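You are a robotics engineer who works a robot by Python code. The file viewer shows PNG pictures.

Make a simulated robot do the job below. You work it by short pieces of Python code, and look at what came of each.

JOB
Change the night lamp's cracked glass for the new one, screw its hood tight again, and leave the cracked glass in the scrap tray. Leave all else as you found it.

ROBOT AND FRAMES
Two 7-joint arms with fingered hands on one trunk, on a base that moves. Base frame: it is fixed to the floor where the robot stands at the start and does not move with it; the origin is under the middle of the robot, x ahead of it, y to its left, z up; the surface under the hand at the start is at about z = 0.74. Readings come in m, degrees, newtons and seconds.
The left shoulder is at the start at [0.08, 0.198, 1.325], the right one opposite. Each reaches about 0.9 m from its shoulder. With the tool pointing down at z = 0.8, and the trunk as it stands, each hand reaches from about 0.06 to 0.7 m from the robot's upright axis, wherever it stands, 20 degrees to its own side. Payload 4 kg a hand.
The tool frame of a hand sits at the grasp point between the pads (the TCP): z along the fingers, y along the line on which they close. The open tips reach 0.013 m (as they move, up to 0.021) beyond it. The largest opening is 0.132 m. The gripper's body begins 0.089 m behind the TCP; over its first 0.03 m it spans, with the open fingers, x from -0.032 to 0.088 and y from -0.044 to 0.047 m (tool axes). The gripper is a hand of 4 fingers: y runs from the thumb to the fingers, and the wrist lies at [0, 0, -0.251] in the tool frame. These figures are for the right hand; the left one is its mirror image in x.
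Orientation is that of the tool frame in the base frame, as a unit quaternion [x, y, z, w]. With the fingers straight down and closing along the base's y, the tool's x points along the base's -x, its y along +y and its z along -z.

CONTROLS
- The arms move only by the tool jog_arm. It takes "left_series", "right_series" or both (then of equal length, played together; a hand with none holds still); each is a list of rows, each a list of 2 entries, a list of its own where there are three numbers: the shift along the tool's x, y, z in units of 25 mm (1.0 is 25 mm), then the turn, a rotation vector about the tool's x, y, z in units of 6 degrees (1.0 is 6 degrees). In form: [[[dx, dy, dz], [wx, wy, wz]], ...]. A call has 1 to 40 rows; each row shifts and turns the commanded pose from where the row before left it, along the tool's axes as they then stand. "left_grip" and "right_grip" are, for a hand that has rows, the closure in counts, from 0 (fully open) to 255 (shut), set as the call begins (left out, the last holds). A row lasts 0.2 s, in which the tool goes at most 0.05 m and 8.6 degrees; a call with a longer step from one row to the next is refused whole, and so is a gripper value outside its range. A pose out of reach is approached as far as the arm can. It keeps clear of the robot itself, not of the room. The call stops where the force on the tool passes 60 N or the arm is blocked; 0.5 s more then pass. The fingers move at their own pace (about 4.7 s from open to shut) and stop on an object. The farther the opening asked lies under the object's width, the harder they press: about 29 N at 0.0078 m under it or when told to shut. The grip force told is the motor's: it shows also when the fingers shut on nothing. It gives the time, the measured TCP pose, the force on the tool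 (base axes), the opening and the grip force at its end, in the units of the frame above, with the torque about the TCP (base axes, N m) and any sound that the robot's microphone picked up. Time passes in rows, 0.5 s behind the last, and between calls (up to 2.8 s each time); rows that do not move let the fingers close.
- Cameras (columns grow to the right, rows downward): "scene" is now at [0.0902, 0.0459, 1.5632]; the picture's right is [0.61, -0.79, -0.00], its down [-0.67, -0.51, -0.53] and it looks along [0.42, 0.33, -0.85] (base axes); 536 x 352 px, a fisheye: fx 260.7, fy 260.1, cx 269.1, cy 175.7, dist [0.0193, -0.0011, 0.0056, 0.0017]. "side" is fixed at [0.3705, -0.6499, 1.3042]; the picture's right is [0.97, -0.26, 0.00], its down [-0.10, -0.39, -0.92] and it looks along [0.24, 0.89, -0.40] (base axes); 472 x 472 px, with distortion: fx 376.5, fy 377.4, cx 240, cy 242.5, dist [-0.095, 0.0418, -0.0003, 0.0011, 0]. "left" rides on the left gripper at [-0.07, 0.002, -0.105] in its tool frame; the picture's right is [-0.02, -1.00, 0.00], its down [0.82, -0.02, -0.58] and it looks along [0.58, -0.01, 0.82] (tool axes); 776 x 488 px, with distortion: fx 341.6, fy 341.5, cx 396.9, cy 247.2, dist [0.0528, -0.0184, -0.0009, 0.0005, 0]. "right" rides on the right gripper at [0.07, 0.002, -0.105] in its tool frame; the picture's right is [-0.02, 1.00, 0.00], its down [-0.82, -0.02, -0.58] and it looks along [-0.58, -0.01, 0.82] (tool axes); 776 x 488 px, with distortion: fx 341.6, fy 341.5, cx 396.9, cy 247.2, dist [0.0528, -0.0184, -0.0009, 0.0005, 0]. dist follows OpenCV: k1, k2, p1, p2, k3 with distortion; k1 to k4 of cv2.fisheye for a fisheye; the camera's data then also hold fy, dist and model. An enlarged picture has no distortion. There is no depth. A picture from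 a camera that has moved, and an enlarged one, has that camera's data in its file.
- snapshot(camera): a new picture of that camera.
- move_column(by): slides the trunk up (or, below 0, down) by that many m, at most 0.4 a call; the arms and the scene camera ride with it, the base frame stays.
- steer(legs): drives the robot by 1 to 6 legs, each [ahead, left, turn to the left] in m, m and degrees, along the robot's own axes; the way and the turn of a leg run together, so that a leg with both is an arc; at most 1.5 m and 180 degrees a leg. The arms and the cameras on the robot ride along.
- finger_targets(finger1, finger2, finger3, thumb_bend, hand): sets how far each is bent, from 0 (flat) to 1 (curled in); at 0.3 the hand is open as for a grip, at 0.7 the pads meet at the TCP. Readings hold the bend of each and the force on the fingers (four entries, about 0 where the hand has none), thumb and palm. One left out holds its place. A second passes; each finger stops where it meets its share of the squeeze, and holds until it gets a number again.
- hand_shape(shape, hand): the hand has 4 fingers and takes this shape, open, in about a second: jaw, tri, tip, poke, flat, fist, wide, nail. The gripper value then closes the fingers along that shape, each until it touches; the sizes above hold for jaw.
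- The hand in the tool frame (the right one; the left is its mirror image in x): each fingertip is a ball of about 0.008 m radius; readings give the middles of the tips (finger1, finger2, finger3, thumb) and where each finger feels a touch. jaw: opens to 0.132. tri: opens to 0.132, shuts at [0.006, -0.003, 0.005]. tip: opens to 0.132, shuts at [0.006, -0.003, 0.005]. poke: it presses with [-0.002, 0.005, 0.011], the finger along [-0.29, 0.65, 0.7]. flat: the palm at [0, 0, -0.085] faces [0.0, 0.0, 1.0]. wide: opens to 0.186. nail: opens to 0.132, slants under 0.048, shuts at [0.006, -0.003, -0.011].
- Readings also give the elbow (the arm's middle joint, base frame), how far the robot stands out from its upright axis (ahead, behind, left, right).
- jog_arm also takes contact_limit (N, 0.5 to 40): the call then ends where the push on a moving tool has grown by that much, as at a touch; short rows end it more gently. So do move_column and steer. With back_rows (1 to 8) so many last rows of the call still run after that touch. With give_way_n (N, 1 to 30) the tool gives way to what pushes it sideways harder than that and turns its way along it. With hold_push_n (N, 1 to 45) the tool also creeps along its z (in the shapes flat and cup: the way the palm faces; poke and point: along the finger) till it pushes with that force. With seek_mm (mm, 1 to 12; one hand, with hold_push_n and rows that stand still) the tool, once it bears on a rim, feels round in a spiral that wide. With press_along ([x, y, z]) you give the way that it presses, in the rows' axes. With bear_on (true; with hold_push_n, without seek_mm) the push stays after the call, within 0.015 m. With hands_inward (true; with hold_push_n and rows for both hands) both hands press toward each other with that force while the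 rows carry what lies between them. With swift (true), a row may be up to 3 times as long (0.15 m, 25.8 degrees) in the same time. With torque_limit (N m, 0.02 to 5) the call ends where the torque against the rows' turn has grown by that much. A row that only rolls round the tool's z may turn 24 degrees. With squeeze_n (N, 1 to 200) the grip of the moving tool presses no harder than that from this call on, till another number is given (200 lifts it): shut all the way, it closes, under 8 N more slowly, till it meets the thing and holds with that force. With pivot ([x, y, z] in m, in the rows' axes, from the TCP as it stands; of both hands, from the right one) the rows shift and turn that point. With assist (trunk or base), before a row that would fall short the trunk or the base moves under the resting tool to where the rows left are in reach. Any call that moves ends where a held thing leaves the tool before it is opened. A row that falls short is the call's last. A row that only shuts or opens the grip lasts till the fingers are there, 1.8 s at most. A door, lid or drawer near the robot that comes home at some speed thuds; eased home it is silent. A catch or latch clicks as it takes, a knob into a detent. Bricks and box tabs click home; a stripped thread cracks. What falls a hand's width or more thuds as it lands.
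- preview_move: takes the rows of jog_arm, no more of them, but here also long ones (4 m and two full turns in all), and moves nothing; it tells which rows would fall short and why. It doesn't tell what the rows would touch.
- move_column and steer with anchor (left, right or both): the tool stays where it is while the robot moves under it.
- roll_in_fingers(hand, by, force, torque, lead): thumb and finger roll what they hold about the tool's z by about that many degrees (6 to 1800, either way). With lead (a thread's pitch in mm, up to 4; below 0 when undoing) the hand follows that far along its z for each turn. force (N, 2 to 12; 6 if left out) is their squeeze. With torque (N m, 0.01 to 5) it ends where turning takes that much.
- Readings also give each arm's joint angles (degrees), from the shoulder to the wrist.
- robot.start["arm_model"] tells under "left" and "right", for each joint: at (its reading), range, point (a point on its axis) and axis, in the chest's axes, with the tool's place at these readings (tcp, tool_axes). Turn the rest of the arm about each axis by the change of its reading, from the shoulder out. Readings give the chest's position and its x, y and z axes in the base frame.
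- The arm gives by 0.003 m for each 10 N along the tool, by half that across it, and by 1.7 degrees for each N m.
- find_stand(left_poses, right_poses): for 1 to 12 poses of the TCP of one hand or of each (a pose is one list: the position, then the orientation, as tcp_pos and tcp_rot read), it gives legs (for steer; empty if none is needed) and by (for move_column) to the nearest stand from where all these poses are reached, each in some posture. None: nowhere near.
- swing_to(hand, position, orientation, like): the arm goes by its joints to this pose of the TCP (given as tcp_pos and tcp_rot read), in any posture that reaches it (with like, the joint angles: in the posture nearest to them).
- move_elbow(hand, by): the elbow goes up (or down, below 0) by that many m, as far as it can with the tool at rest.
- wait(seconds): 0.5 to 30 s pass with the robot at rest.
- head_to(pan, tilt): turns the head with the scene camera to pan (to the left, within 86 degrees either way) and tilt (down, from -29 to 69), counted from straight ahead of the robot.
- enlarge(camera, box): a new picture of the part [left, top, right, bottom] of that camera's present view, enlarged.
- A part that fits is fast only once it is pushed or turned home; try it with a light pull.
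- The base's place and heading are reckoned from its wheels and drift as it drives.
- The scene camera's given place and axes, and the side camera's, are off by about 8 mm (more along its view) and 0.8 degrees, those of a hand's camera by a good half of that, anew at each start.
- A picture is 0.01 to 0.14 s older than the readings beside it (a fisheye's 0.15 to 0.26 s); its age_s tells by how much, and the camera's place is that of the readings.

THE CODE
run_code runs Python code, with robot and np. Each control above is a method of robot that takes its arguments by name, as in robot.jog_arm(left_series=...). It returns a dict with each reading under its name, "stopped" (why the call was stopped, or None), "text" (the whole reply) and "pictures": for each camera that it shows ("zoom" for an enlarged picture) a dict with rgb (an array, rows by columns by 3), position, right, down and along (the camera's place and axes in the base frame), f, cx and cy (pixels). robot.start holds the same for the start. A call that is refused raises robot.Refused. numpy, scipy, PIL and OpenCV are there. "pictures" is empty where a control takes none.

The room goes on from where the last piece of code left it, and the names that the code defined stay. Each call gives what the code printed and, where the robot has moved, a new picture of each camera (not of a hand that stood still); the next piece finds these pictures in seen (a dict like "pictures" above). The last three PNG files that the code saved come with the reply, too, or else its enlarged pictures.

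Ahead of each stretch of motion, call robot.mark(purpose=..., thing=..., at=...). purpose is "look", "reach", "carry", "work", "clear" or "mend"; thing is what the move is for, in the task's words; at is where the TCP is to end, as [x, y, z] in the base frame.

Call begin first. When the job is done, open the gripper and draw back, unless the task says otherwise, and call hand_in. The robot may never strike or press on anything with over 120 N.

Request:
begin()

```text
The code runs in /workdir/runs/start0.
t: 0.0
left_tcp_pos: [0.3243, 0.2145, 0.9818]
left_tcp_rot: [0.0, 1.0, -0.001, 0.001]
left_contact_force: [-0.1, 0.1, 0.2]
left_moment: [0.03, -0.02, -0.02]
left_width: 0.1318
left_finger_force: 0.0
left_shape: jaw
left_bend: [0.3, 0.3, 0.3, 0.3]
left_finger forces: [0.0, 0.0, 0.1, 0.0, 0.0, 0.0]
left_fingertips: [[-0.0179, 0.0739, 0.0049], [0.0176, 0.074, 0.0039], [0.0176, -0.0739, 0.0048], [-0.0172, -0.0744, 0.0052]]
left_joint angles: [3.8, -66.5, 94.2, 89.5, 71.2, -160.7, 157.4]
left_elbow: [0.0362, 0.1966, 1.1282]
right_tcp_pos: [0.3119, -0.0613, 0.9514]
right_tcp_rot: [0.002, 1.0, 0.001, 0.0]
right_contact_force: [0.1, 0.1, 0.1]
right_moment: [0.01, 0.03, 0.02]
right_width: 0.1319
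right_finger_force: 0.1
right_shape: jaw
right_bend: [0.3, 0.3, 0.3, 0.3]
right_finger forces: [0.1, 0.0, 0.0, 0.0, 0.0, 0.0]
right_fingertips: [[0.0178, 0.0725, 0.0047], [-0.018, 0.074, 0.0045], [-0.0183, -0.0737, 0.0053], [0.018, -0.074, 0.0051]]
right_joint angles: [-30.5, -52.7, 82.3, 87.8, 108.8, 160.8, 49.3]
right_elbow: [0.062, -0.2098, 1.0914]
trunk travel left (down, up): [-0.734, 0.106]
robot x, y, heading: [0.0019, 0.0019, -0.1]
stands out: [0.419, 0.275, 0.298, 0.344]
chest position: [0.0009, 0.0002, 1.3244]
chest axes: [[1.0, 0.0, -0.0006], [0.0, 1.0, -0.0002], [0.0006, 0.0002, 1.0]]
head pan, tilt: [37.5, 57.7]
at 0 s; pictures: scene, right, left, side
```

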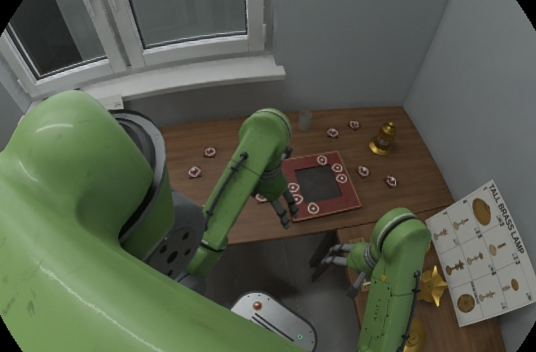

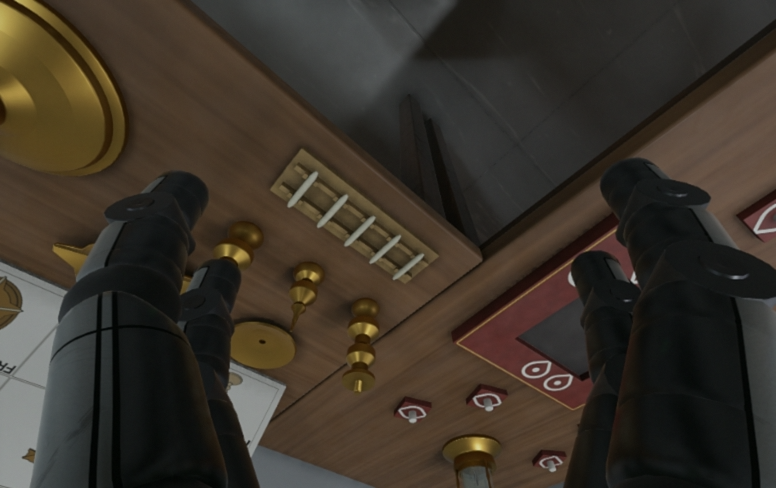

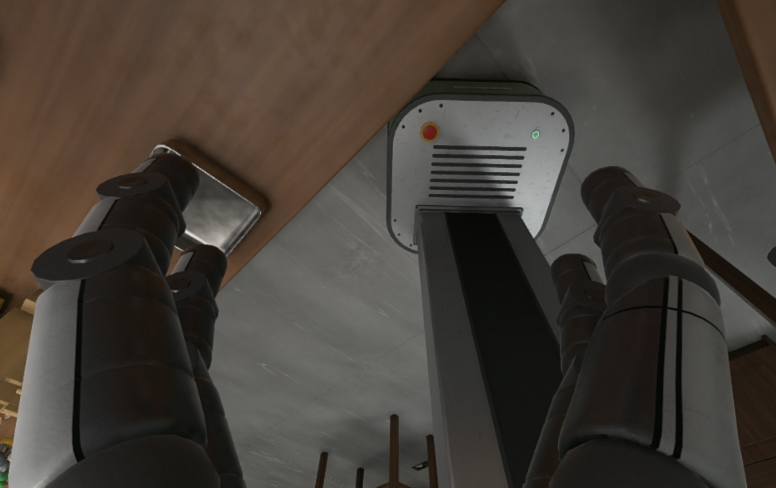

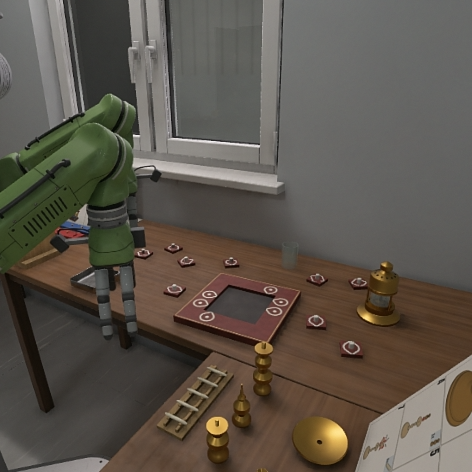

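```python
from PIL import Image
import cv2
print(robot.start.keys())
for k,v in robot.start['pictures'].items():
    print(k,{a:b for a,b in v.items() if a!='rgb'})
print(robot.start['arm_model'])
def zoom(cam,box,name):
    r=robot.enlarge(camera=cam,box=box)
    p=r['pictures']['zoom']
    Image.fromarray(p['rgb']).save(name+'.png')
    print(name,p['rgb'].shape,{a:b for a,b in p.items() if a!='rgb'})
    return p
z1=zoom('side',[340,252,420,332],'z1')
z2=zoom('side',[255,220,325,290],'z2')
z3=zoom('scene',[355,110,415,165],'z3')
```

```text
dict_keys(['stopped', 'text', 't', 'left_tcp_pos', 'left_tcp_rot', 'left_contact_force', 'left_moment', 'left_width', 'left_finger_force', 'left_shape', 'left_bend', 'left_finger forces', 'left_fingertips', 'left_joint angles', 'left_elbow', 'right_tcp_pos', 'right_tcp_rot', 'right_contact_force', 'right_moment', 'right_width', 'right_finger_force', 'right_shape', 'right_bend', 'right_finger forces', 'right_fingertips', 'right_joint angles', 'right_elbow', 'trunk travel left (down, up)', 'robot x, y, heading', 'stands out', 'chest position', 'chest axes', 'head pan, tilt', 'pictures', 'arm_model'])
scene {'position': array([0.0902, 0.0459, 1.5632]), 'right': array([ 6.090e-01, -7.932e-01, -2.000e-04]), 'down': array([-0.6705, -0.5147, -0.5343]), 'along': array([ 0.4237,  0.3255, -0.8453]), 'f': 260.7, 'cx': 269.1, 'cy': 175.7, 'fy': 260.1, 'dist': array([ 0.0193, -0.0011,  0.0056,  0.0017]), 'model': 'fisheye', 'age_s': 0.22}
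right {'position': array([ 0.2422, -0.0582,  1.0567]), 'right': array([0.0256, 0.9997, 0.0035]), 'down': array([ 0.8166, -0.023 ,  0.5767]), 'along': array([ 0.5766, -0.0119, -0.817 ]), 'f': 341.6, 'cx': 396.9, 'cy': 247.2, 'fy': 341.5, 'dist': array([ 0.0528, -0.0184, -0.0009,  0.0005,  0.    ]), 'model': 'radial', 'age_s': 0.036}
left {'position': array([0.3945, 0.2147, 1.0865]), 'right': array([ 2.370e-02, -9.997e-01,  3.000e-04]), 'down': array([-0.816 , -0.0192,  0.5777]), 'along': array([-0.5775, -0.014 , -0.8163]), 'f': 341.6, 'cx': 396.9, 'cy': 247.2, 'fy': 341.5, 'dist': array([ 0.0528, -0.0184, -0.0009,  0.0005,  0.    ]), 'model': 'radial', 'age_s': 0.036}
side {'position': array([ 0.3705, -0.6499,  1.3042]), 'right': array([ 0.9663, -0.2576,  0.    ]), 'down': array([-0.1028, -0.3855, -0.917 ]), 'along': array([ 0.2362,  0.886 , -0.399 ]), 'f': 376.5, 'cx': 240.0, 'cy': 242.5, 'fy': 377.4, 'dist': array([-0.095 ,  0.0418, -0.0003,  0.0011,  0.    ]), 'model': 'radial', 'age_s': 0.039}
{'left': {'at': [3.84, -66.46, 94.2, 89.55, 71.22, -160.74, 157.38], 'range': [[-107.0, 107.0], [-66.0, 124.0], [-26.0, 95.0], [2.0, 147.0], [-164.0, 164.0], [-164.0, 164.0], [-172.0, 172.0]], 'point': [[0.0792, 0.1973, 0.1003], [0.0793, 0.1973, 0.0002], [-0.0743, 0.187, -0.0669], [0.0356, 0.1944, -0.1987], [0.1386, 0.2013, -0.1859], [0.3225, 0.2136, -0.0907], [0.3226, 0.2137, -0.1607]], 'axis': [[-0.0006, -0.0002, 1.0], [0.0669, -0.9978, -0.0001], [0.0669, -0.9978, -0.0001], [0.0669, -0.9978, -0.0001], [-0.8865, -0.0594, -0.459], [-0.8001, -0.3331, 0.4988], [-0.0014, -0.0009, 1.0]], 'slides': [False, False, False, False, False, False, False], 'tcp': [0.3229, 0.2138, -0.3421], 'tool_axes': [[-1.0, 0.0004, -0.0013], [0.0004, 1.0, 0.0009], [0.0014, 0.0009, -1.0]]}, 'right': {'at':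 [-30.51, -52.73, 82.28, 87.8, 108.78, 160.81, 49.29], 'range': [[-107.0, 107.0], [-66.0, 124.0], [-26.0, 95.0], [2.0, 147.0], [-164.0, 164.0], [-164.0, 164.0], [-172.0, 172.0]], 'point': [[0.0792, -0.1978, 0.1002], [0.0793, -0.1978, 0.0001], [-0.0358, -0.2656, -0.1016], [0.0626, -0.2076, -0.2299], [0.1516, -0.1552, -0.217], [0.3103, -0.0616, -0.1215], [0.3104, -0.0615, -0.1915]], 'axis': [[0.0006, 0.0002, -1.0], [0.5077, -0.8615, 0.0001], [0.5077, -0.8615, 0.0001], [0.5077, -0.8615, 0.0001], [0.7649, 0.4508, 0.46], [0.5661, 0.657, -0.4979], [0.0013, 0.0024, -1.0]], 'slides': [False, False, False, False, False, False, False], 'tcp': [0.3106, -0.061, -0.3729], 'tool_axes': [[-1.0, 0.001, -0.0013], [0.001, 1.0, 0.0024], [0.0013, 0.0024, -1.0]]}}
z1 (472, 472, 3) {'position': array([ 0.3705, -0.6499,  1.3042]), 'right': array([ 0.9663, -0.2576,  0.    ]), 'down': array([-0.1028, -0.3855, -0.917 ]), 'along': array([ 0.2362,  0.886 , -0.399 ]), 'f': 2123.0, 'cx': -567.2, 'cy': -48.9, 'age_s': 0.039}
z2 (472, 472, 3) {'position': array([ 0.3705, -0.6499,  1.3042]), 'right': array([ 0.9663, -0.2576,  0.    ]), 'down': array([-0.1028, -0.3855, -0.917 ]), 'along': array([ 0.2362,  0.886 , -0.399 ]), 'f': 2521.5, 'cx': -100.3, 'cy': 151.9, 'age_s': 0.039}
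z3 (536, 536, 3) {'position': array([0.0902, 0.0459, 1.5632]), 'right': array([ 6.090e-01, -7.932e-01, -2.000e-04]), 'down': array([-0.6705, -0.5147, -0.5343]), 'along': array([ 0.4237,  0.3255, -0.8453]), 'f': 1817.8, 'cx': -621.2, 'cy': 567.2, 'age_s': 0.22}
at 0 s; pictures: z1.png, z2.png, z3.png
```

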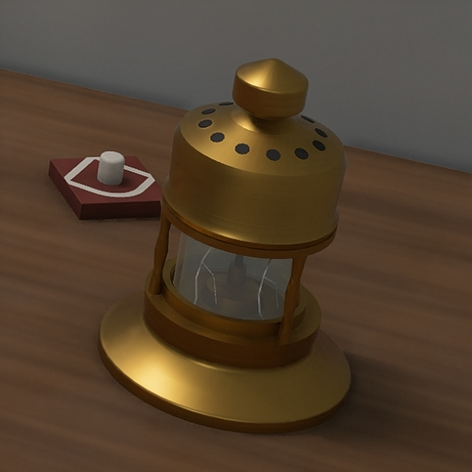

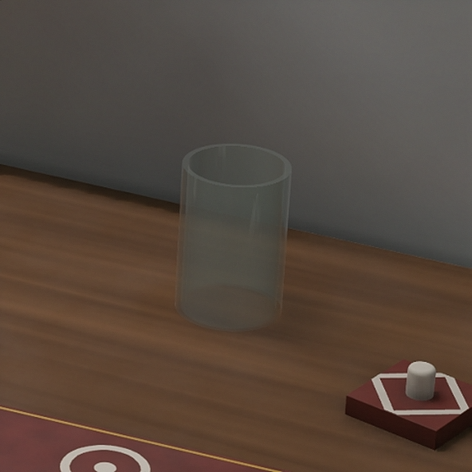

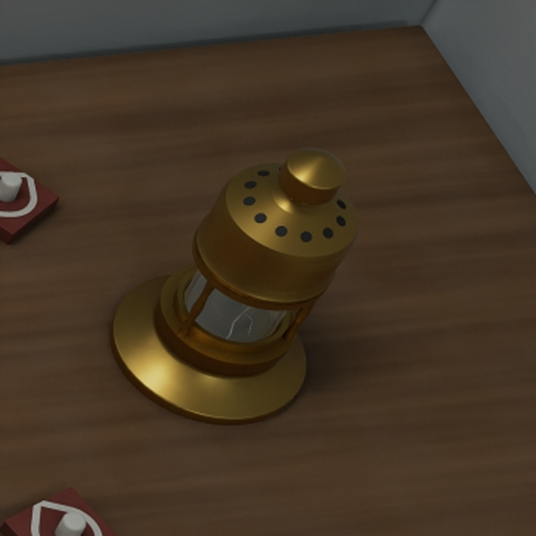

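```python
z4=zoom('scene',[280,95,330,145],'z4')
z5=zoom('side',[10,190,160,320],'z5')
z6=zoom('right',[420,408,520,488],'z6')
```

```text
z4 (536, 536, 3) {'position': array([0.0902, 0.0459, 1.5632]), 'right': array([ 6.090e-01, -7.932e-01, -2.000e-04]), 'down': array([-0.6705, -0.5147, -0.5343]), 'along': array([ 0.4237,  0.3255, -0.8453]), 'f': 1999.5, 'cx': -19.2, 'cy': 712.2, 'age_s': 0.22}
z5 (472, 472, 3) {'position': array([ 0.3705, -0.6499,  1.3042]), 'right': array([ 0.9663, -0.2576,  0.    ]), 'down': array([-0.1028, -0.3855, -0.917 ]), 'along': array([ 0.2362,  0.886 , -0.399 ]), 'f': 1123.0, 'cx': 711.8, 'cy': 197.0, 'age_s': 0.039}
z6 (487, 776, 3) {'position': array([ 0.2422, -0.0582,  1.0567]), 'right': array([0.0256, 0.9997, 0.0035]), 'down': array([ 0.8166, -0.023 ,  0.5767]), 'along': array([ 0.5766, -0.0119, -0.817 ]), 'f': 2141.6, 'cx': -62.6, 'cy': -993.8, 'age_s': 0.036}
at 0 s; pictures: z4.png, z5.png, z6.png
```

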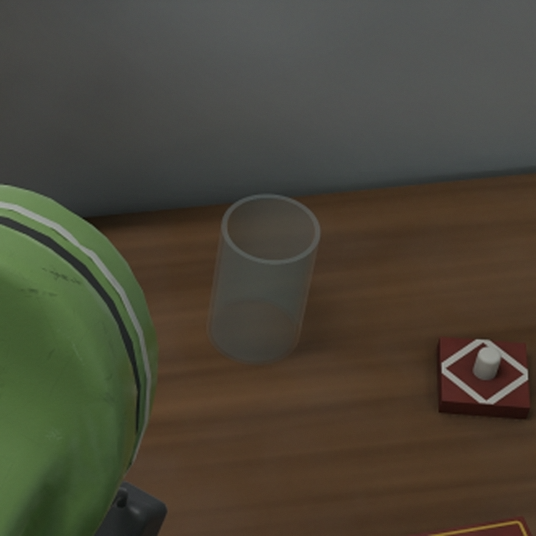

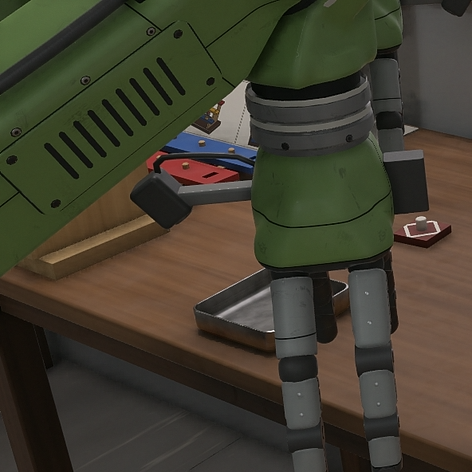

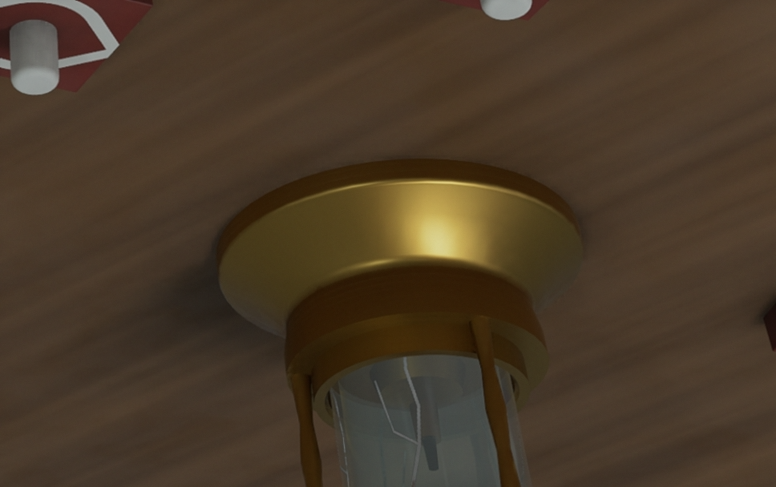

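```python
z7=zoom('scene',[260,80,460,260],'z7')
z8=zoom('side',[160,200,472,472],'z8')
z9=zoom('left',[110,110,310,310],'z9')
```

```text
z7 (536, 536, 3) {'position': array([0.0902, 0.0459, 1.5632]), 'right': array([ 6.090e-01, -7.932e-01, -2.000e-04]), 'down': array([-0.6705, -0.5147, -0.5343]), 'along': array([ 0.4237,  0.3255, -0.8453]), 'f': 551.5, 'cx': 20.0, 'cy': 284.6, 'age_s': 0.22}
z8 (472, 472, 3) {'position': array([ 0.3705, -0.6499,  1.3042]), 'right': array([ 0.9663, -0.2576,  0.    ]), 'down': array([-0.1028, -0.3855, -0.917 ]), 'along': array([ 0.2362,  0.886 , -0.399 ]), 'f': 543.9, 'cx': 120.0, 'cy': 102.1, 'age_s': 0.039}
z9 (487, 776, 3) {'position': array([0.3945, 0.2147, 1.0865]), 'right': array([ 2.370e-02, -9.997e-01,  3.000e-04]), 'down': array([-0.816 , -0.0192,  0.5777]), 'along': array([-0.5775, -0.014 , -0.8163]), 'f': 840.1, 'cx': 837.3, 'cy': 333.5, 'age_s': 0.036}
at 0 s; pictures: z7.png, z8.png, z9.png
```

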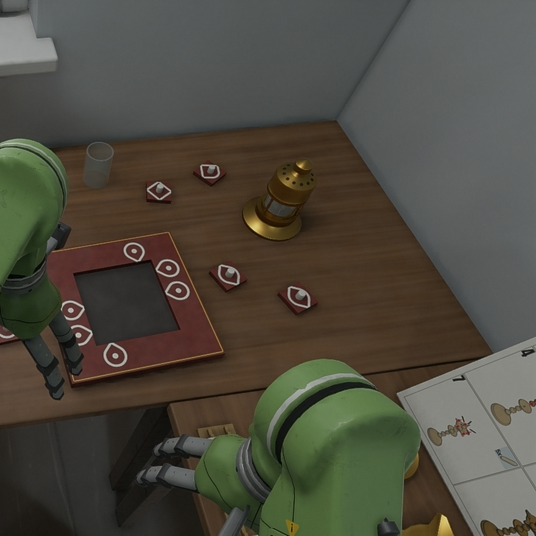

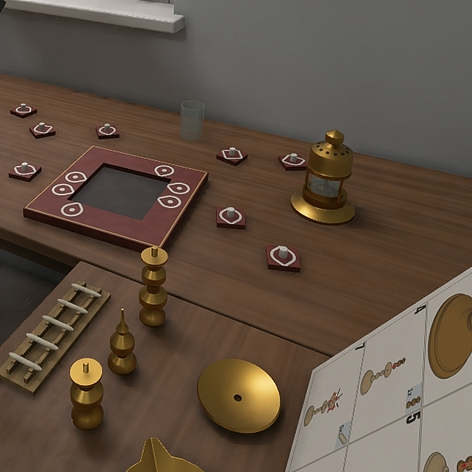

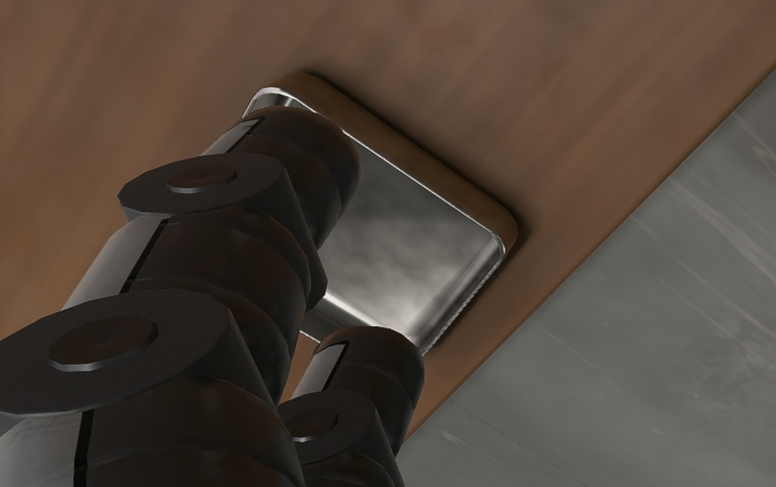

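```python
from scipy.spatial.transform import Rotation as Rot
from scipy.optimize import least_squares
np.set_printoptions(precision=4,suppress=True,linewidth=160)
def Kmat(p): return np.array([[p['f'],0,p['cx']],[0,p.get('fy',p['f']),p['cy']],[0,0,1.]])
def Rcam(p):
    M=np.array([p['right'],p['down'],p['along']]).T
    u,s,vt=np.linalg.svd(M); return u@vt
def ray(p,uv):
    pt=np.array(uv,float).reshape(1,1,2)
    if p.get('model')=='fisheye': n=cv2.fisheye.undistortPoints(pt,Kmat(p),np.array(p['dist'],float)).ravel()
    elif 'dist' in p: n=cv2.undistortPoints(pt,Kmat(p),np.array(p['dist'],float)).ravel()
    else: n=np.array([(uv[0]-p['cx'])/p['f'],(uv[1]-p['cy'])/p['f']])
    d=Rcam(p)@np.array([n[0],n[1],1.]); return np.array(p['position'],float),d/np.linalg.norm(d)
def proj(p,X):
    X=np.atleast_2d(np.array(X,float)); c=(X-p['position'])@Rcam(p)
    if p.get('model')=='fisheye': return cv2.fisheye.projectPoints(c.reshape(-1,1,3),np.zeros(3),np.zeros(3),Kmat(p),np.array(p['dist'],float))[0].reshape(-1,2)
    if 'dist' in p: return cv2.projectPoints(c.reshape(-1,1,3),np.zeros(3),np.zeros(3),Kmat(p),np.array(p['dist'],float))[0].reshape(-1,2)
    return np.c_[p['cx']+p['f']*c[:,0]/c[:,2],p['cy']+p['f']*c[:,1]/c[:,2]]
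def onz(p,uv,z=0.74):
    o,d=ray(p,uv); return o+d*(z-o[2])/d[2]
def tri(*obs):
    A=np.zeros((3,3));b=np.zeros(3);rs=[ray(p,uv) for p,uv in obs]
    for o,d in rs:
        M=np.eye(3)-np.outer(d,d);A+=M;b+=M@o
    X=np.linalg.solve(A,b)
    return X,[round(float(np.linalg.norm(np.cross(X-o,d))),4) for o,d in rs]
S=robot.start['pictures']
print('knob tip',tri((z1,(274,59)),(z3,(320,159))))
print('base ctr',tri((z1,(225,362)),(z3,(208,348)),(z6,(400,250))))
print('base z',onz(z1,(225,362)),onz(z3,(208,348)),onz(z6,(400,250)))
print('glass top',tri((z2,(237,165)),(z4,(271,229))))
print('glass bot',tri((z2,(228,308)),(z4,(254,329))))
print('tile knob',tri((z2,(421,367)),(z4,(489,355))))
for n,a,b in [('frame c1',(208,172),(170,233)),('frame c2',(156,251),(223,351)),('tileA',(284,250),(301,293)),('tileB',(230,210),(231,270)),('tileC',(294,154),(212,168)),('corner',(80,262),(167,403))]:
    print(n,tri((z8,a),(z7,b)))
for uv in [(337,121),(490,357),(0,428),(167,403),(208,535),(60,149),(398,394),(536,338),(470,536)]:
    print(uv,onz(z7,uv))
for uv in [(245,85),(515,240),(425,360)]: print('tray',onz(z9,uv,0.76))
for uv in [(192,305),(270,331),(352,285),(268,268)]: print('tray s',onz(z5,uv,0.76))
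for uv in [(505,0),(390,122),(220,290)]: print('edge',onz(S['left'],uv))
for uv in [(483,258),(190,0),(776,45),(268,417),(283,385),(0,265)]: print('edge r',onz(S['right'],uv))
```

```text
knob tip (array([0.9466, 0.0745, 0.8757]), [0.0084, 0.0084])
base ctr (array([0.9436, 0.0696, 0.7273]), [0.0056, 0.0121, 0.009])
base z [0.9351 0.0502 0.74  ] [0.9149 0.0731 0.74  ] [0.9374 0.0673 0.74  ]
glass top (array([0.8193, 0.4058, 0.798 ]), [0.0065, 0.0065])
glass bot (array([0.8197, 0.4065, 0.7192]), [0.0058, 0.0058])
tile knob (array([0.8641, 0.2837, 0.7424]), [0.007, 0.007])
frame c1 (array([0.7756, 0.2109, 0.7393]), [0.0077, 0.0077])
frame c2 (array([0.6086, 0.0201, 0.7332]), [0.0008, 0.0008])
tileA (array([ 0.8003, -0.038 ,  0.7358]), [0.0065, 0.0065])
tileB (array([0.7642, 0.0817, 0.74  ]), [0.0047, 0.0047])
tileC (array([0.9745, 0.2243, 0.7429]), [0.0093, 0.0093])
corner (array([0.4866, 0.0498, 0.7111]), [0.0037, 0.0037])
(337, 121) [1.2559 0.0726 0.74  ]
(490, 357) [ 0.8586 -0.3299  0.74  ]
(0, 428) [0.2803 0.2303 0.74  ]
(167, 403) [0.4693 0.049  0.74  ]
(208, 535) [ 0.3375 -0.0892  0.74  ]
(60, 149) [0.8198 0.5008 0.74  ]
(398, 394) [ 0.7029 -0.2312  0.74  ]
(536, 338) [ 0.9422 -0.3821  0.74  ]
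(470, 536) [ 0.5551 -0.3746  0.74  ]
tray [0.2778 0.445  0.76  ]
tray [0.2107 0.3525 0.76  ]
tray [0.143  0.4094 0.76  ]
tray s [0.1237 0.4316 0.76  ]
tray s [0.2033 0.3578 0.76  ]
tray s [0.2764 0.4347 0.76  ]
tray s [0.1893 0.4975 0.76  ]
edge [0.3959 0.1273 0.74  ]
edge [0.2996 0.2191 0.74  ]
edge [0.0731 0.445  0.74  ]
edge r [0.4839 0.0364 0.74  ]
edge r [ 0.2394 -0.2091  0.74  ]
edge r [0.2811 0.2381 0.74  ]
edge r [ 0.8137 -0.2914  0.74  ]
edge r [ 0.7237 -0.2471  0.74  ]
edge r [ 0.4783 -0.5124  0.74  ]
at 0 s; pictures: none, as the robot has not moved
```

```python
za=zoom('right',[340,60,540,280],'za')
zb=zoom('scene',[200,210,400,352],'zb')
zc=zoom('left',[360,50,600,290],'zc')
for uv in [(400,98),(412,95),(418,102),(427,118),(433,120)]: print('leg',onz(S['right'],uv,0))
```

```text
za (487, 776, 3) {'position': array([ 0.2422, -0.0582,  1.0567]), 'right': array([0.0256, 0.9997, 0.0035]), 'down': array([ 0.8166, -0.023 ,  0.5767]), 'along': array([ 0.5766, -0.0119, -0.817 ]), 'f': 767.2, 'cx': 292.6, 'cy': 413.7, 'age_s': 0.036}
zb (536, 536, 3) {'position': array([0.0902, 0.0459, 1.5632]), 'right': array([ 0.609 , -0.7932, -0.0002]), 'down': array([-0.6705, -0.5147, -0.5343]), 'along': array([ 0.4237,  0.3255, -0.8453]), 'f': 551.5, 'cx': 176.1, 'cy': -11.8, 'age_s': 0.22}
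zc (487, 776, 3) {'position': array([0.3945, 0.2147, 1.0865]), 'right': array([ 0.0237, -0.9997,  0.0003]), 'down': array([-0.816 , -0.0192,  0.5777]), 'along': array([-0.5775, -0.014 , -0.8163]), 'f': 703.3, 'cx': 220.3, 'cy': 399.3, 'age_s': 0.036}
leg [ 0.4639 -0.0513  0.    ]
leg [ 0.457  -0.0169  0.    ]
leg [0.476  0.0005 0.    ]
leg [0.5209 0.0277 0.    ]
leg [0.5272 0.0458 0.    ]
at 0 s; pictures: za.png, zb.png, zc.png
```

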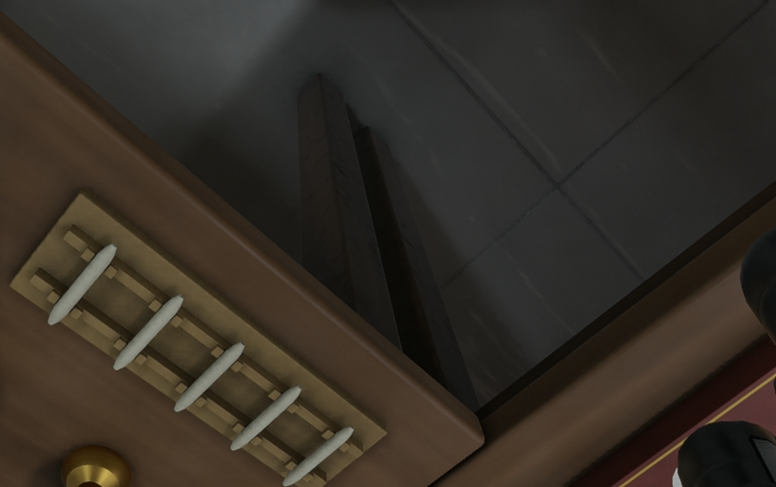

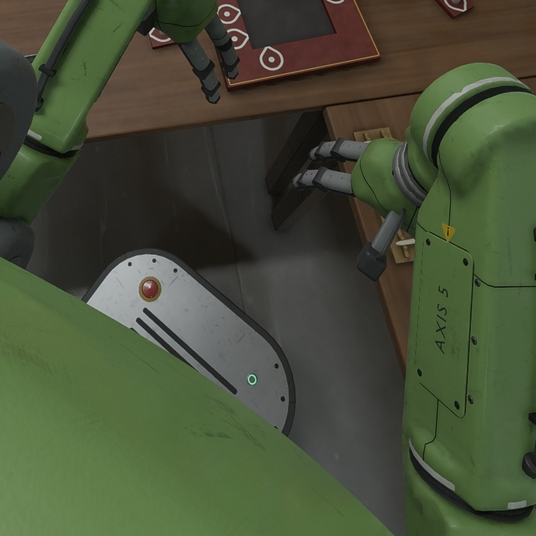

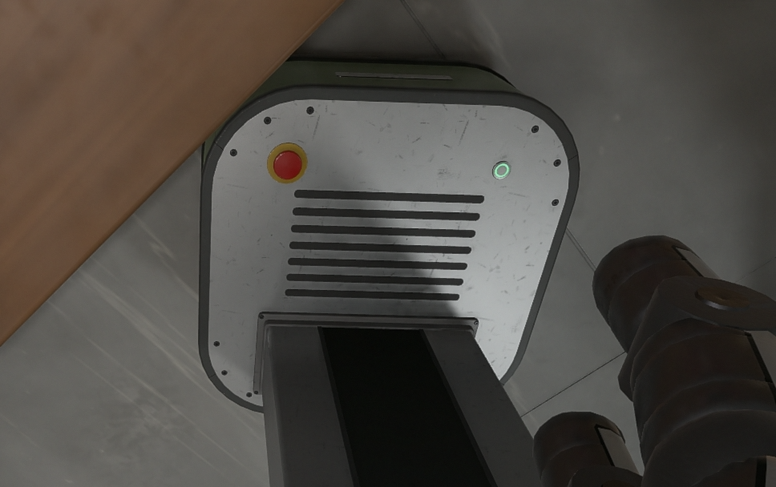

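```python
print(tri((zb,(150,288)),(zc,(287,164))),tri((zb,(252,379)),(zc,(501,170))))
zt=tri((zb,(252,379)),(zc,(501,170)))[0][2]
for uv in [(400,88),(203,200),(578,180),(540,105),(240,110),(200,350),(265,325),(475,330),(250,410)]: print(uv,onz(zc,uv,zt))
print('front bottom',onz(zc,(400,62),0.03))
for uv in [(274,228),(266,182)]: print('leg',onz(zb,uv,0))
for uv in [(320,74),(298,92),(368,127)]: print('leg',onz(za,uv,0))
import inspect
print([m for m in dir(robot) if not m.startswith('_')])
def Rdown(yaw): # fingers down, turned by yaw about base z from the start orientation
    return Rot.from_euler('z',yaw,degrees=True)*Rot.from_quat([0,1,0,0])
def pose(p,R): return [float(x) for x in p]+[float(x) for x in R.as_quat()]
r=robot.find_stand(right_poses=[pose([0.94,0.068,0.83],Rdown(0)),pose([0.94,0.068,0.93],Rdown(0))])
print(r['text'])
```

```text
(array([0.1307, 0.1356, 0.2214]), [0.0098, 0.0098]) (array([ 0.1319, -0.1229,  0.2333]), [0.0099, 0.0099])
(400, 88) [0.2271 0.007  0.2333]
(203, 200) [0.0925 0.2287 0.2333]
(578, 180) [ 0.1282 -0.2276  0.2333]
(540, 105) [ 0.2128 -0.1566  0.2333]
(240, 110) [0.1992 0.1871 0.2333]
(200, 350) [-0.1243  0.2309  0.2333]
(265, 325) [-0.0819  0.1413  0.2333]
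(475, 330) [-0.0829 -0.1509  0.2333]
(250, 410) [-0.2278  0.155   0.2333]
front bottom [ 0.2205 -0.0368  0.03  ]
leg [ 0.4387 -0.0108  0.    ]
leg [0.525  0.0691 0.    ]
leg [ 0.455  -0.0247  0.    ]
leg [ 0.4761 -0.0534  0.    ]
leg [0.5227 0.039  0.    ]
['Refused', 'start']
legs: [[0.225, 0.225, 0.0], [0.0, 0.0, 60.0]]
by: -0.2
at 0 s; pictures: scene, side
```

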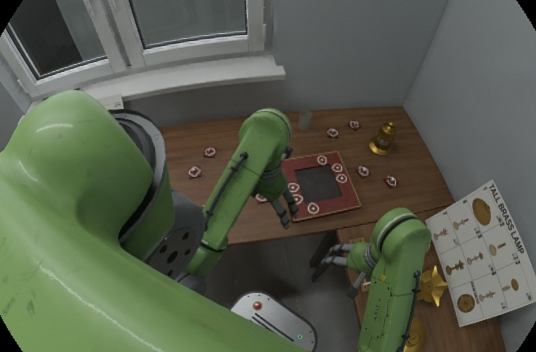

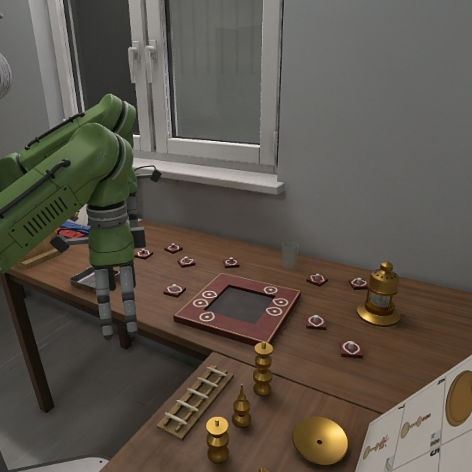

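```python
from PIL import ImageDraw
def circ(c,r,z,n=90):
    a=np.linspace(0,2*np.pi,n+1); return np.c_[c[0]+r*np.cos(a),c[1]+r*np.sin(a),np.full(n+1,z)]
def overlay(p,curves,name,scale=2,gamma=0.7,box=None,pts=()):
    im=(255*(p['rgb']/255.)**gamma).astype(np.uint8)
    if box is None: box=[0,0,im.shape[1],im.shape[0]]
    im=Image.fromarray(im).crop(box); im=im.resize((int(im.width*scale),int(im.height*scale)),Image.LANCZOS)
    d=ImageDraw.Draw(im)
    for C in curves:
        uv=(proj(p,C)-box[:2]+0.5)*scale-0.5
        for q in uv: d.ellipse([q[0]-0.8,q[1]-0.8,q[0]+0.8,q[1]+0.8],fill=(0,255,255))
    for q in pts:
        q=(np.array(q)-box[:2]+0.5)*scale-0.5; d.ellipse([q[0]-2,q[1]-2,q[0]+2,q[1]+2],outline=(255,0,0))
    im.save(name+'.png')
overlay(z1,[],'o1'); overlay(z3,[],'o2'); overlay(z6,[],'o3',scale=1.5)
```

```text
at 0 s; pictures: o1.png, o2.png, o3.png
```

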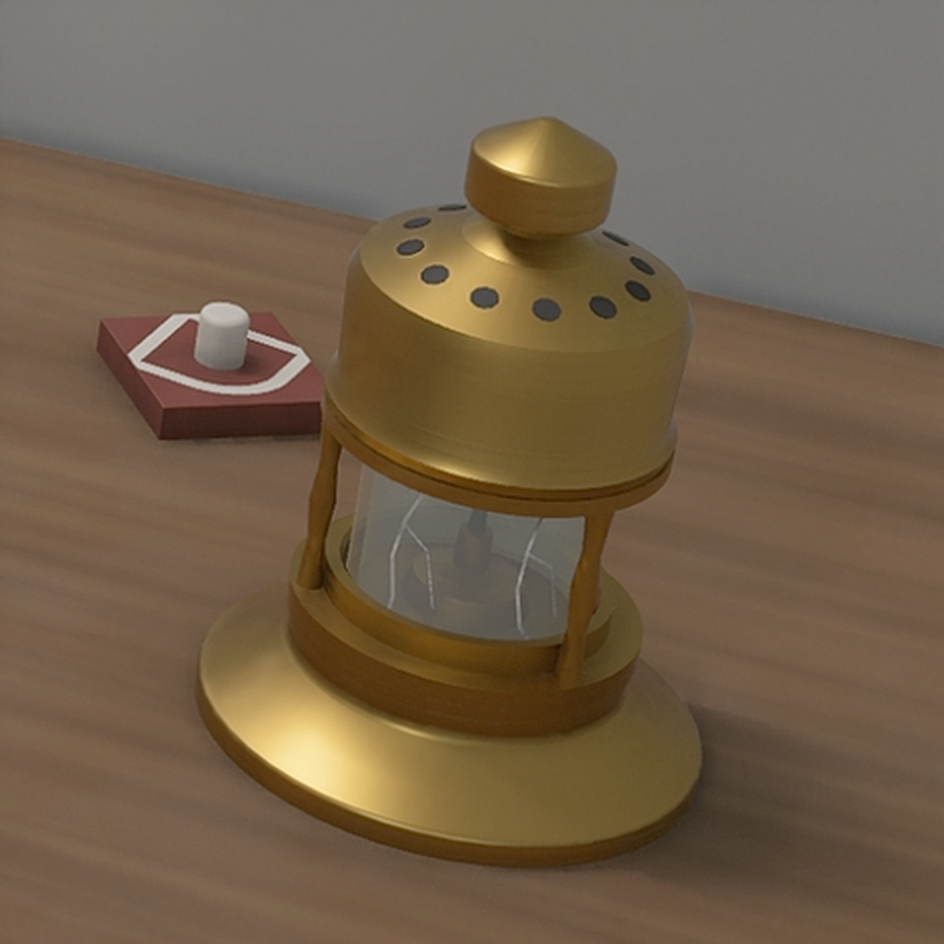

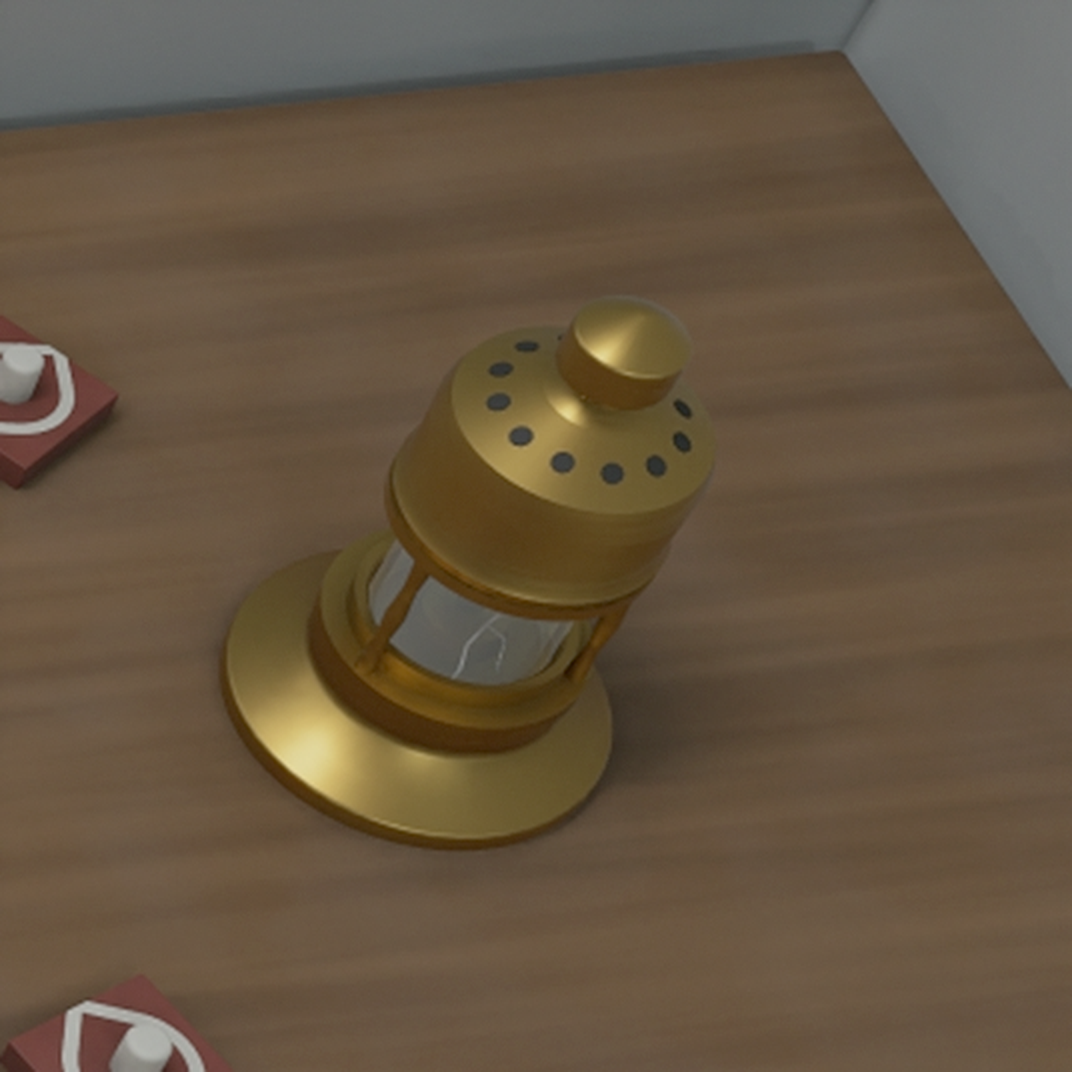

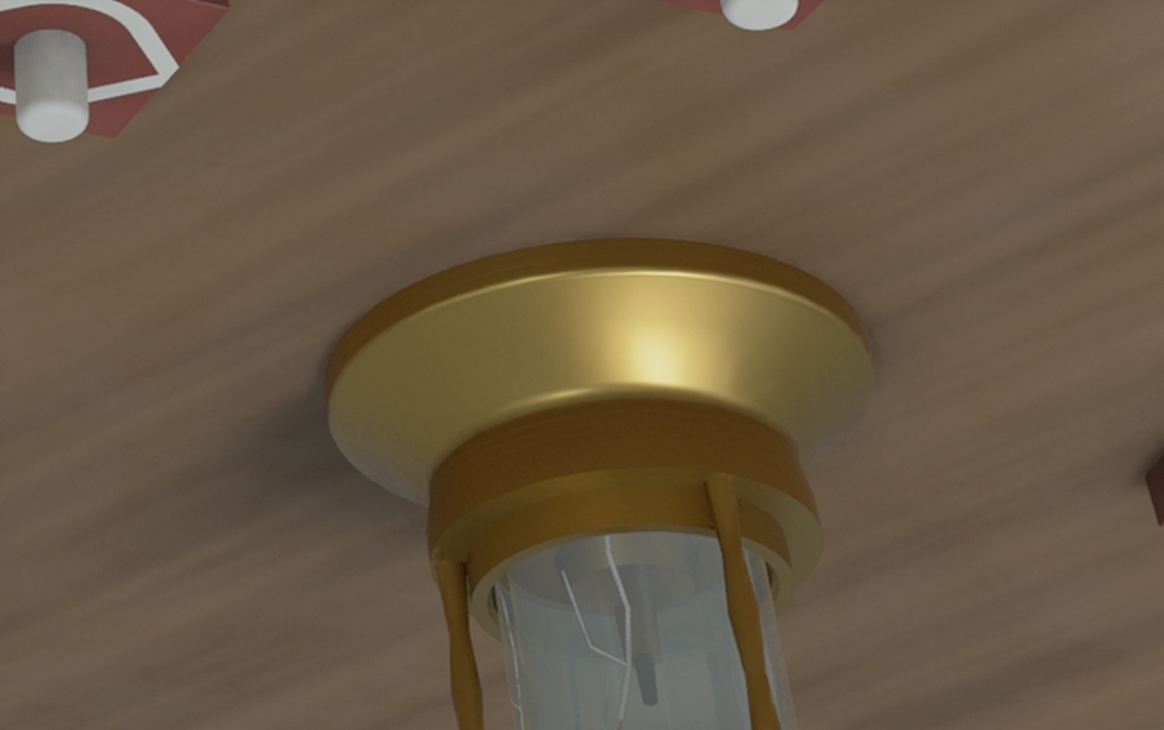

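```python
def cres(p,pts,c,r,z):
    uv=proj(p,circ(c,r,z,720)); out=[]
    for q in pts:
        d=uv-q; i=np.argmin((d**2).sum(1)[:-1]); t=uv[i+1]-uv[i]; t/=np.linalg.norm(t)
        out.append(t[0]*d[i][1]-t[1]*d[i][0])
    return np.array(out)
def fit_z(p,pts,z):
    P=np.array([onz(p,q,z)[:2] for q in pts])
    A=np.c_[2*P,np.ones(len(P))]; s=np.linalg.lstsq(A,(P**2).sum(1),rcond=None)[0]
    x0=[s[0],s[1],np.sqrt(s[2]+s[0]**2+s[1]**2)]
    f=least_squares(lambda x:cres(p,np.array(pts,float),x[:2],x[2],z),x0,x_scale=0.001,diff_step=1e-5)
    return f.x,round(float(np.std(f.fun)),2)
def fit_c(p,pts,c,r0,z0):
    f=least_squares(lambda x:cres(p,np.array(pts,float),c,x[0],x[1]),[r0,z0],x_scale=0.001,diff_step=1e-5)
    return f.x,round(float(np.std(f.fun)),2)
h=lambda L,s=2:(np.array(L,float)+0.5)/s-0.5
b,e=fit_z(z1,h([(200,665),(215,715),(290,780),(400,826),(500,845),(600,840),(670,810),(702,760),(690,712),(660,675),(215,625),(260,592)]),0.746);print('base top',b,e)
c=b[:2]
print('base bottom',fit_c(z1,h([(196,690),(225,745),(300,803),(400,844),(520,864),(620,853),(685,812)]),c,0.055,0.74))
print('cone top',fit_c(z1,h([(289,635),(320,677),(400,718),(500,737),(570,732),(620,705)]),c,0.036,0.76))
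print('drum top',fit_c(z1,h([(291,575),(310,615),(400,668),(500,688),(590,682),(630,660),(642,630),(625,590)]),c,0.036,0.77))
print('seat top outer',fit_c(z1,h([(326,552),(345,585),(400,620),(500,643),(555,641),(605,618),(612,600)]),c,0.03,0.78))
print('ring bottom',fit_c(z1,h([(322,415),(345,450),(420,492),(520,515),(600,513),(650,495),(668,475)]),c,0.036,0.81))
print('hood bottom',fit_c(z1,h([(326,402),(350,436),(420,474),(520,498),(600,496),(650,481),(671,458)]),c,0.036,0.81))
print('hood shoulder',fit_c(z1,h([(360,255),(375,288),(440,329),(520,350),(600,352),(660,338),(688,305),(670,267),(385,220)]),c,0.036,0.85))
print('holes',fit_c(z1,h([(416,222),(410,247),(434,274),(484,297),(546,310),(602,307),(638,291),(642,266)]),c,0.026,0.86))
print('knob top',fit_c(z1,h([(470,152),(490,175),(540,188),(590,186),(616,168)]),c,0.015,0.88))
print('knob bot',fit_c(z1,h([(465,198),(490,226),(540,238),(585,233),(609,213)]),c,0.015,0.87))
print('glass bottom in lamp',fit_c(z1,h([(350,565),(385,605),(450,630),(520,639),(565,632)]),c,0.025,0.78))
print('scene base',fit_z(z3,h([(226,660),(250,725),(330,798),(440,838),(540,822),(600,770),(611,720),(250,592),(300,560)]),0.746))
print('right base',fit_z(z6,h([(329,415),(360,355),(450,300),(600,269),(750,283),(840,325),(874,375),(850,425),(370,475)],1.5),0.746))
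for q in h([(310,583),(568,677)]): 
    X=onz(z1,q,0.776)[:2]-c; print('post',X,np.linalg.norm(X),np.degrees(np.arctan2(X[1],X[0])))
overlay(z2,[],'o1',scale=4,box=[130,120,340,350]); overlay(z4,[],'o2',scale=4,box=[160,170,370,390])
```

```text
base top [0.9334 0.0506 0.0546] 0.3
base bottom (array([0.055 , 0.7418]), 0.59)
cone top (array([0.0373, 0.762 ]), 0.5)
drum top (array([0.0377, 0.7746]), 0.64)
seat top outer (array([0.0306, 0.7818]), 0.81)
ring bottom (array([0.0368, 0.8184]), 0.47)
hood bottom (array([0.0368, 0.8226]), 0.53)
hood shoulder (array([0.034 , 0.8571]), 0.58)
holes (array([0.0243, 0.8622]), 0.23)
knob top (array([0.0149, 0.8861]), 0.85)
knob bot (array([0.0149, 0.8746]), 1.1)
glass bottom in lamp (array([0.0263, 0.7805]), 0.57)
scene base (array([0.9124, 0.074 , 0.0538]), 0.69)
right base (array([0.9357, 0.0658, 0.0543]), 1.25)
post [-0.0323  0.0123] 0.03457424772876037 159.21318352244586
post [ 0.0013 -0.0358] 0.035872984892080594 -87.91817461128704
at 0 s; pictures: o1.png, o2.png
```

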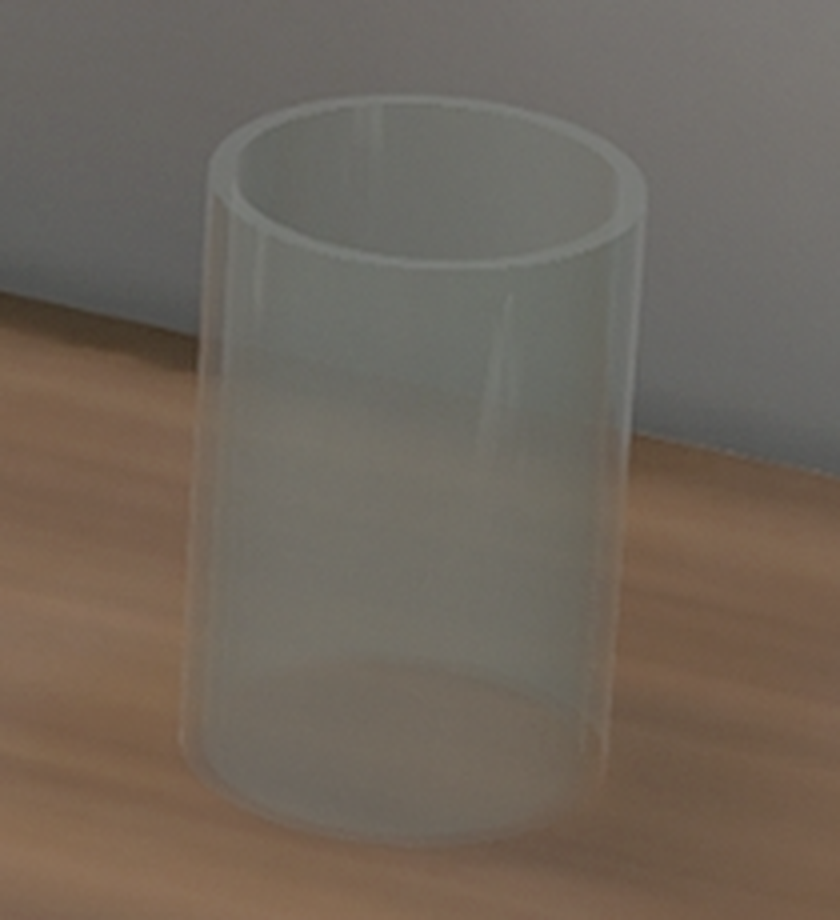

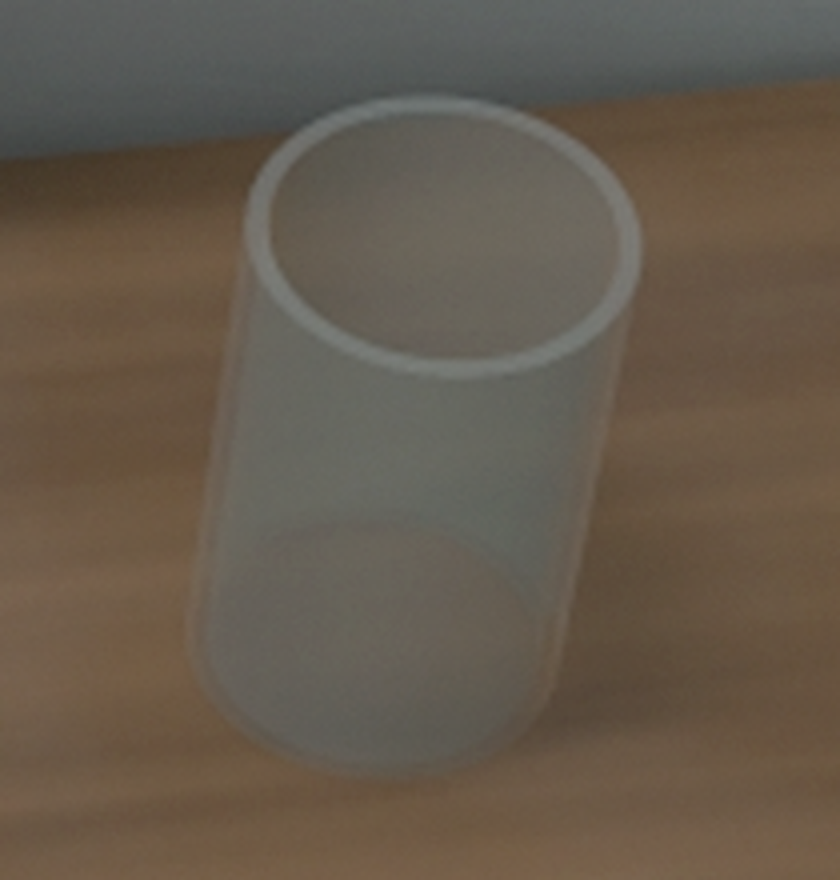

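```python
g,e=fit_z(z2,h([(181,740),(220,795),(300,831),(420,845),(520,833),(590,802),(606,762),(500,678),(370,658),(260,672)],4)+[130,120],0.74);print(g,e)
print(fit_c(z2,h([(208,170),(250,228),(330,257),(440,271),(560,260),(648,198),(600,137),(420,95),(290,107)],4)+[130,120],g[:2],0.026,0.815))
g,e=fit_z(z4,h([(188,630),(215,705),(300,764),(400,777),(500,748),(555,670),(470,535),(365,512),(270,535)],4)+[160,170],0.74);print(g,e)
print(fit_c(z4,h([(245,220),(290,318),(450,380),(590,340),(642,250),(580,142),(430,95),(310,125)],4)+[160,170],g[:2],0.026,0.815))
AM=robot.start['arm_model']
def rv(a,t):
    return cv2.Rodrigues(np.asarray(a,float)*t)[0]
for hnd in AM:
    AM[hnd]['A']=[np.array(a)/np.linalg.norm(a) for a in AM[hnd]['axis']]; AM[hnd]['P']=[np.array(a) for a in AM[hnd]['point']]
def fk(hand,q,full=False):
    m=AM[hand]; R=np.eye(3);t=np.zeros(3);pts=[];axs=[]
    for i in range(7):
        pts.append(R@m['P'][i]+t); axs.append(R@m['A'][i])
        Ri=rv(m['A'][i],np.radians(q[i]-m['at'][i]))
        t=R@(m['P'][i]-Ri@m['P'][i])+t; R=R@Ri
    p=R@np.array(m['tcp'])+t; Rt=R@np.array(m['tool_axes']).T
    return (p,Rt,np.array(pts),np.array(axs)) if full else (p,Rt)
def ik(hand,p,R,q0,it=80,marg=2):
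    lo,hi=np.array(AM[hand]['range']).T; lo=lo+marg;hi=hi-marg; q=np.clip(np.array(q0,float),lo,hi)
    for k in range(it):
        pp,RR,P,A=fk(hand,q,True)
        e=np.r_[p-pp,0.25*Rot.from_matrix(R@RR.T).as_rotvec()]
        if np.linalg.norm(e)<3e-4: break
        J=np.vstack([np.cross(A,pp-P).T,0.25*A.T]); w=np.ones(7)
        for _ in range(3):
            Jw=J*w; dq=np.degrees(Jw.T@np.linalg.solve(Jw@Jw.T+3e-4*np.eye(6),e))
            bad=((q<=lo)&(dq<0))|((q>=hi)&(dq>0))
            if not bad.any(): break
            w[bad]=0
        dq*=min(1,15/max(1e-9,abs(dq).max())); q=np.clip(q+dq,lo,hi)
    return q,np.linalg.norm(e)
def tochest(st,p,R):
    Rz=Rot.from_euler('z',st[2],degrees=True).as_matrix()
    return Rz.T@(np.array(p)-[st[0],st[1],st[3]]),Rz.T@R.as_matrix()
rng=np.random.default_rng(0)
def ikall(hand,st,p,R,n=12):
    pc,Rc=tochest(st,p,R); lo,hi=np.array(AM[hand]['range']).T; out=[]
    for k in range(n):
        q,e=ik(hand,pc,Rc,AM[hand]['at'] if k==0 else rng.uniform(lo,hi))
        out.append((e,q))
    return out
print(fk('right',[0]*7,True))
for st in [(0.19,0.07,0,1.324),(0.19,0.07,0,1.2),(0.2,0.15,10,1.25),(0.24,0.18,30,1.25)]:
    o=ikall('right',st,[0.936,0.066,0.84],Rdown(0),4); print(st,[(round(e,3),q.round()) for e,q in o])
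```

```text
[0.8111 0.3767 0.0257] 0.43
(array([0.0262, 0.8164]), 0.15)
[0.7929 0.3956 0.0251] 0.61
(array([0.0258, 0.8167]), 0.48)
(array([ 0.0796, -0.1975, -0.8923]), array([[-0.0002,  1.    ,  0.0006],
       [ 1.    ,  0.0002,  0.0002],
       [ 0.0002,  0.0006, -1.    ]]), array([[ 0.0792, -0.1978,  0.1002],
       [ 0.0793, -0.1978,  0.0001],
       [ 0.0793, -0.1977, -0.1678],
       [ 0.1154, -0.1977, -0.3357],
       [ 0.0794, -0.1977, -0.4334],
       [ 0.0795, -0.1976, -0.6409],
       [ 0.0795, -0.1976, -0.7109]]), array([[ 0.0006,  0.0002, -1.    ],
       [ 0.    , -1.    , -0.0002],
       [ 0.    , -1.    , -0.0002],
       [ 0.    , -1.    , -0.0002],
       [ 0.0007,  0.0002, -1.    ],
       [ 0.0005, -0.8658, -0.5004],
       [ 0.0006,  0.0002, -1.    ]]))
(0.19, 0.07, 0, 1.324) [(np.float64(0.069), array([-16.,  65.,  -9.,  26., 154.,  91.,  81.])), (np.float64(0.471), array([105., -33., -24.,   4., -88.,  95., 163.])), (np.float64(0.726), array([  20.,   46.,   48.,  145., -110.,  161., -170.])), (np.float64(0.067), array([-16.,  61.,  -7.,  30.,  27., -93., -47.]))]
(0.19, 0.07, 0, 1.2) [(np.float64(0.044), array([-16.,  89., -18.,  10., 154.,  92.,  80.])), (np.float64(0.795), array([-27.,  63.,  -8., 138., -35., 162., 170.])), (np.float64(0.189), array([  -5.,  108.,  -24.,    4., -162.,   67.,   54.])), (np.float64(0.739), array([ -18.,   66.,   -6.,  138.,  -70.,  162., -148.]))]
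(0.2, 0.15, 10, 1.25) [(np.float64(0.003), array([  1.,  76., -12.,  19., 150.,  99.,  69.])), (np.float64(0.555), array([  -7.,   35.,  -24.,  103., -162.,   55., -170.])), (np.float64(0.606), array([  48.,   48.,  -17.,  145., -162., -162.,   76.])), (np.float64(0.003), array([  1.,  76., -12.,  19.,  30., -99., -51.]))]
(0.24, 0.18, 30, 1.25) [(np.float64(0.0), array([ 28.,  20.,  44.,  40., 132., 131.,  44.])), (np.float64(0.0), array([  28.,   18.,   69.,    4.,   36., -112.,  -52.])), (np.float64(0.0), array([ 28.,  37.,   2.,  74., 120., 148.,  32.])), (np.float64(0.4), array([  61.,   32.,  -19.,  112., -162.,  162.,   40.]))]
at 0 s; pictures: none, as the robot has not moved
```

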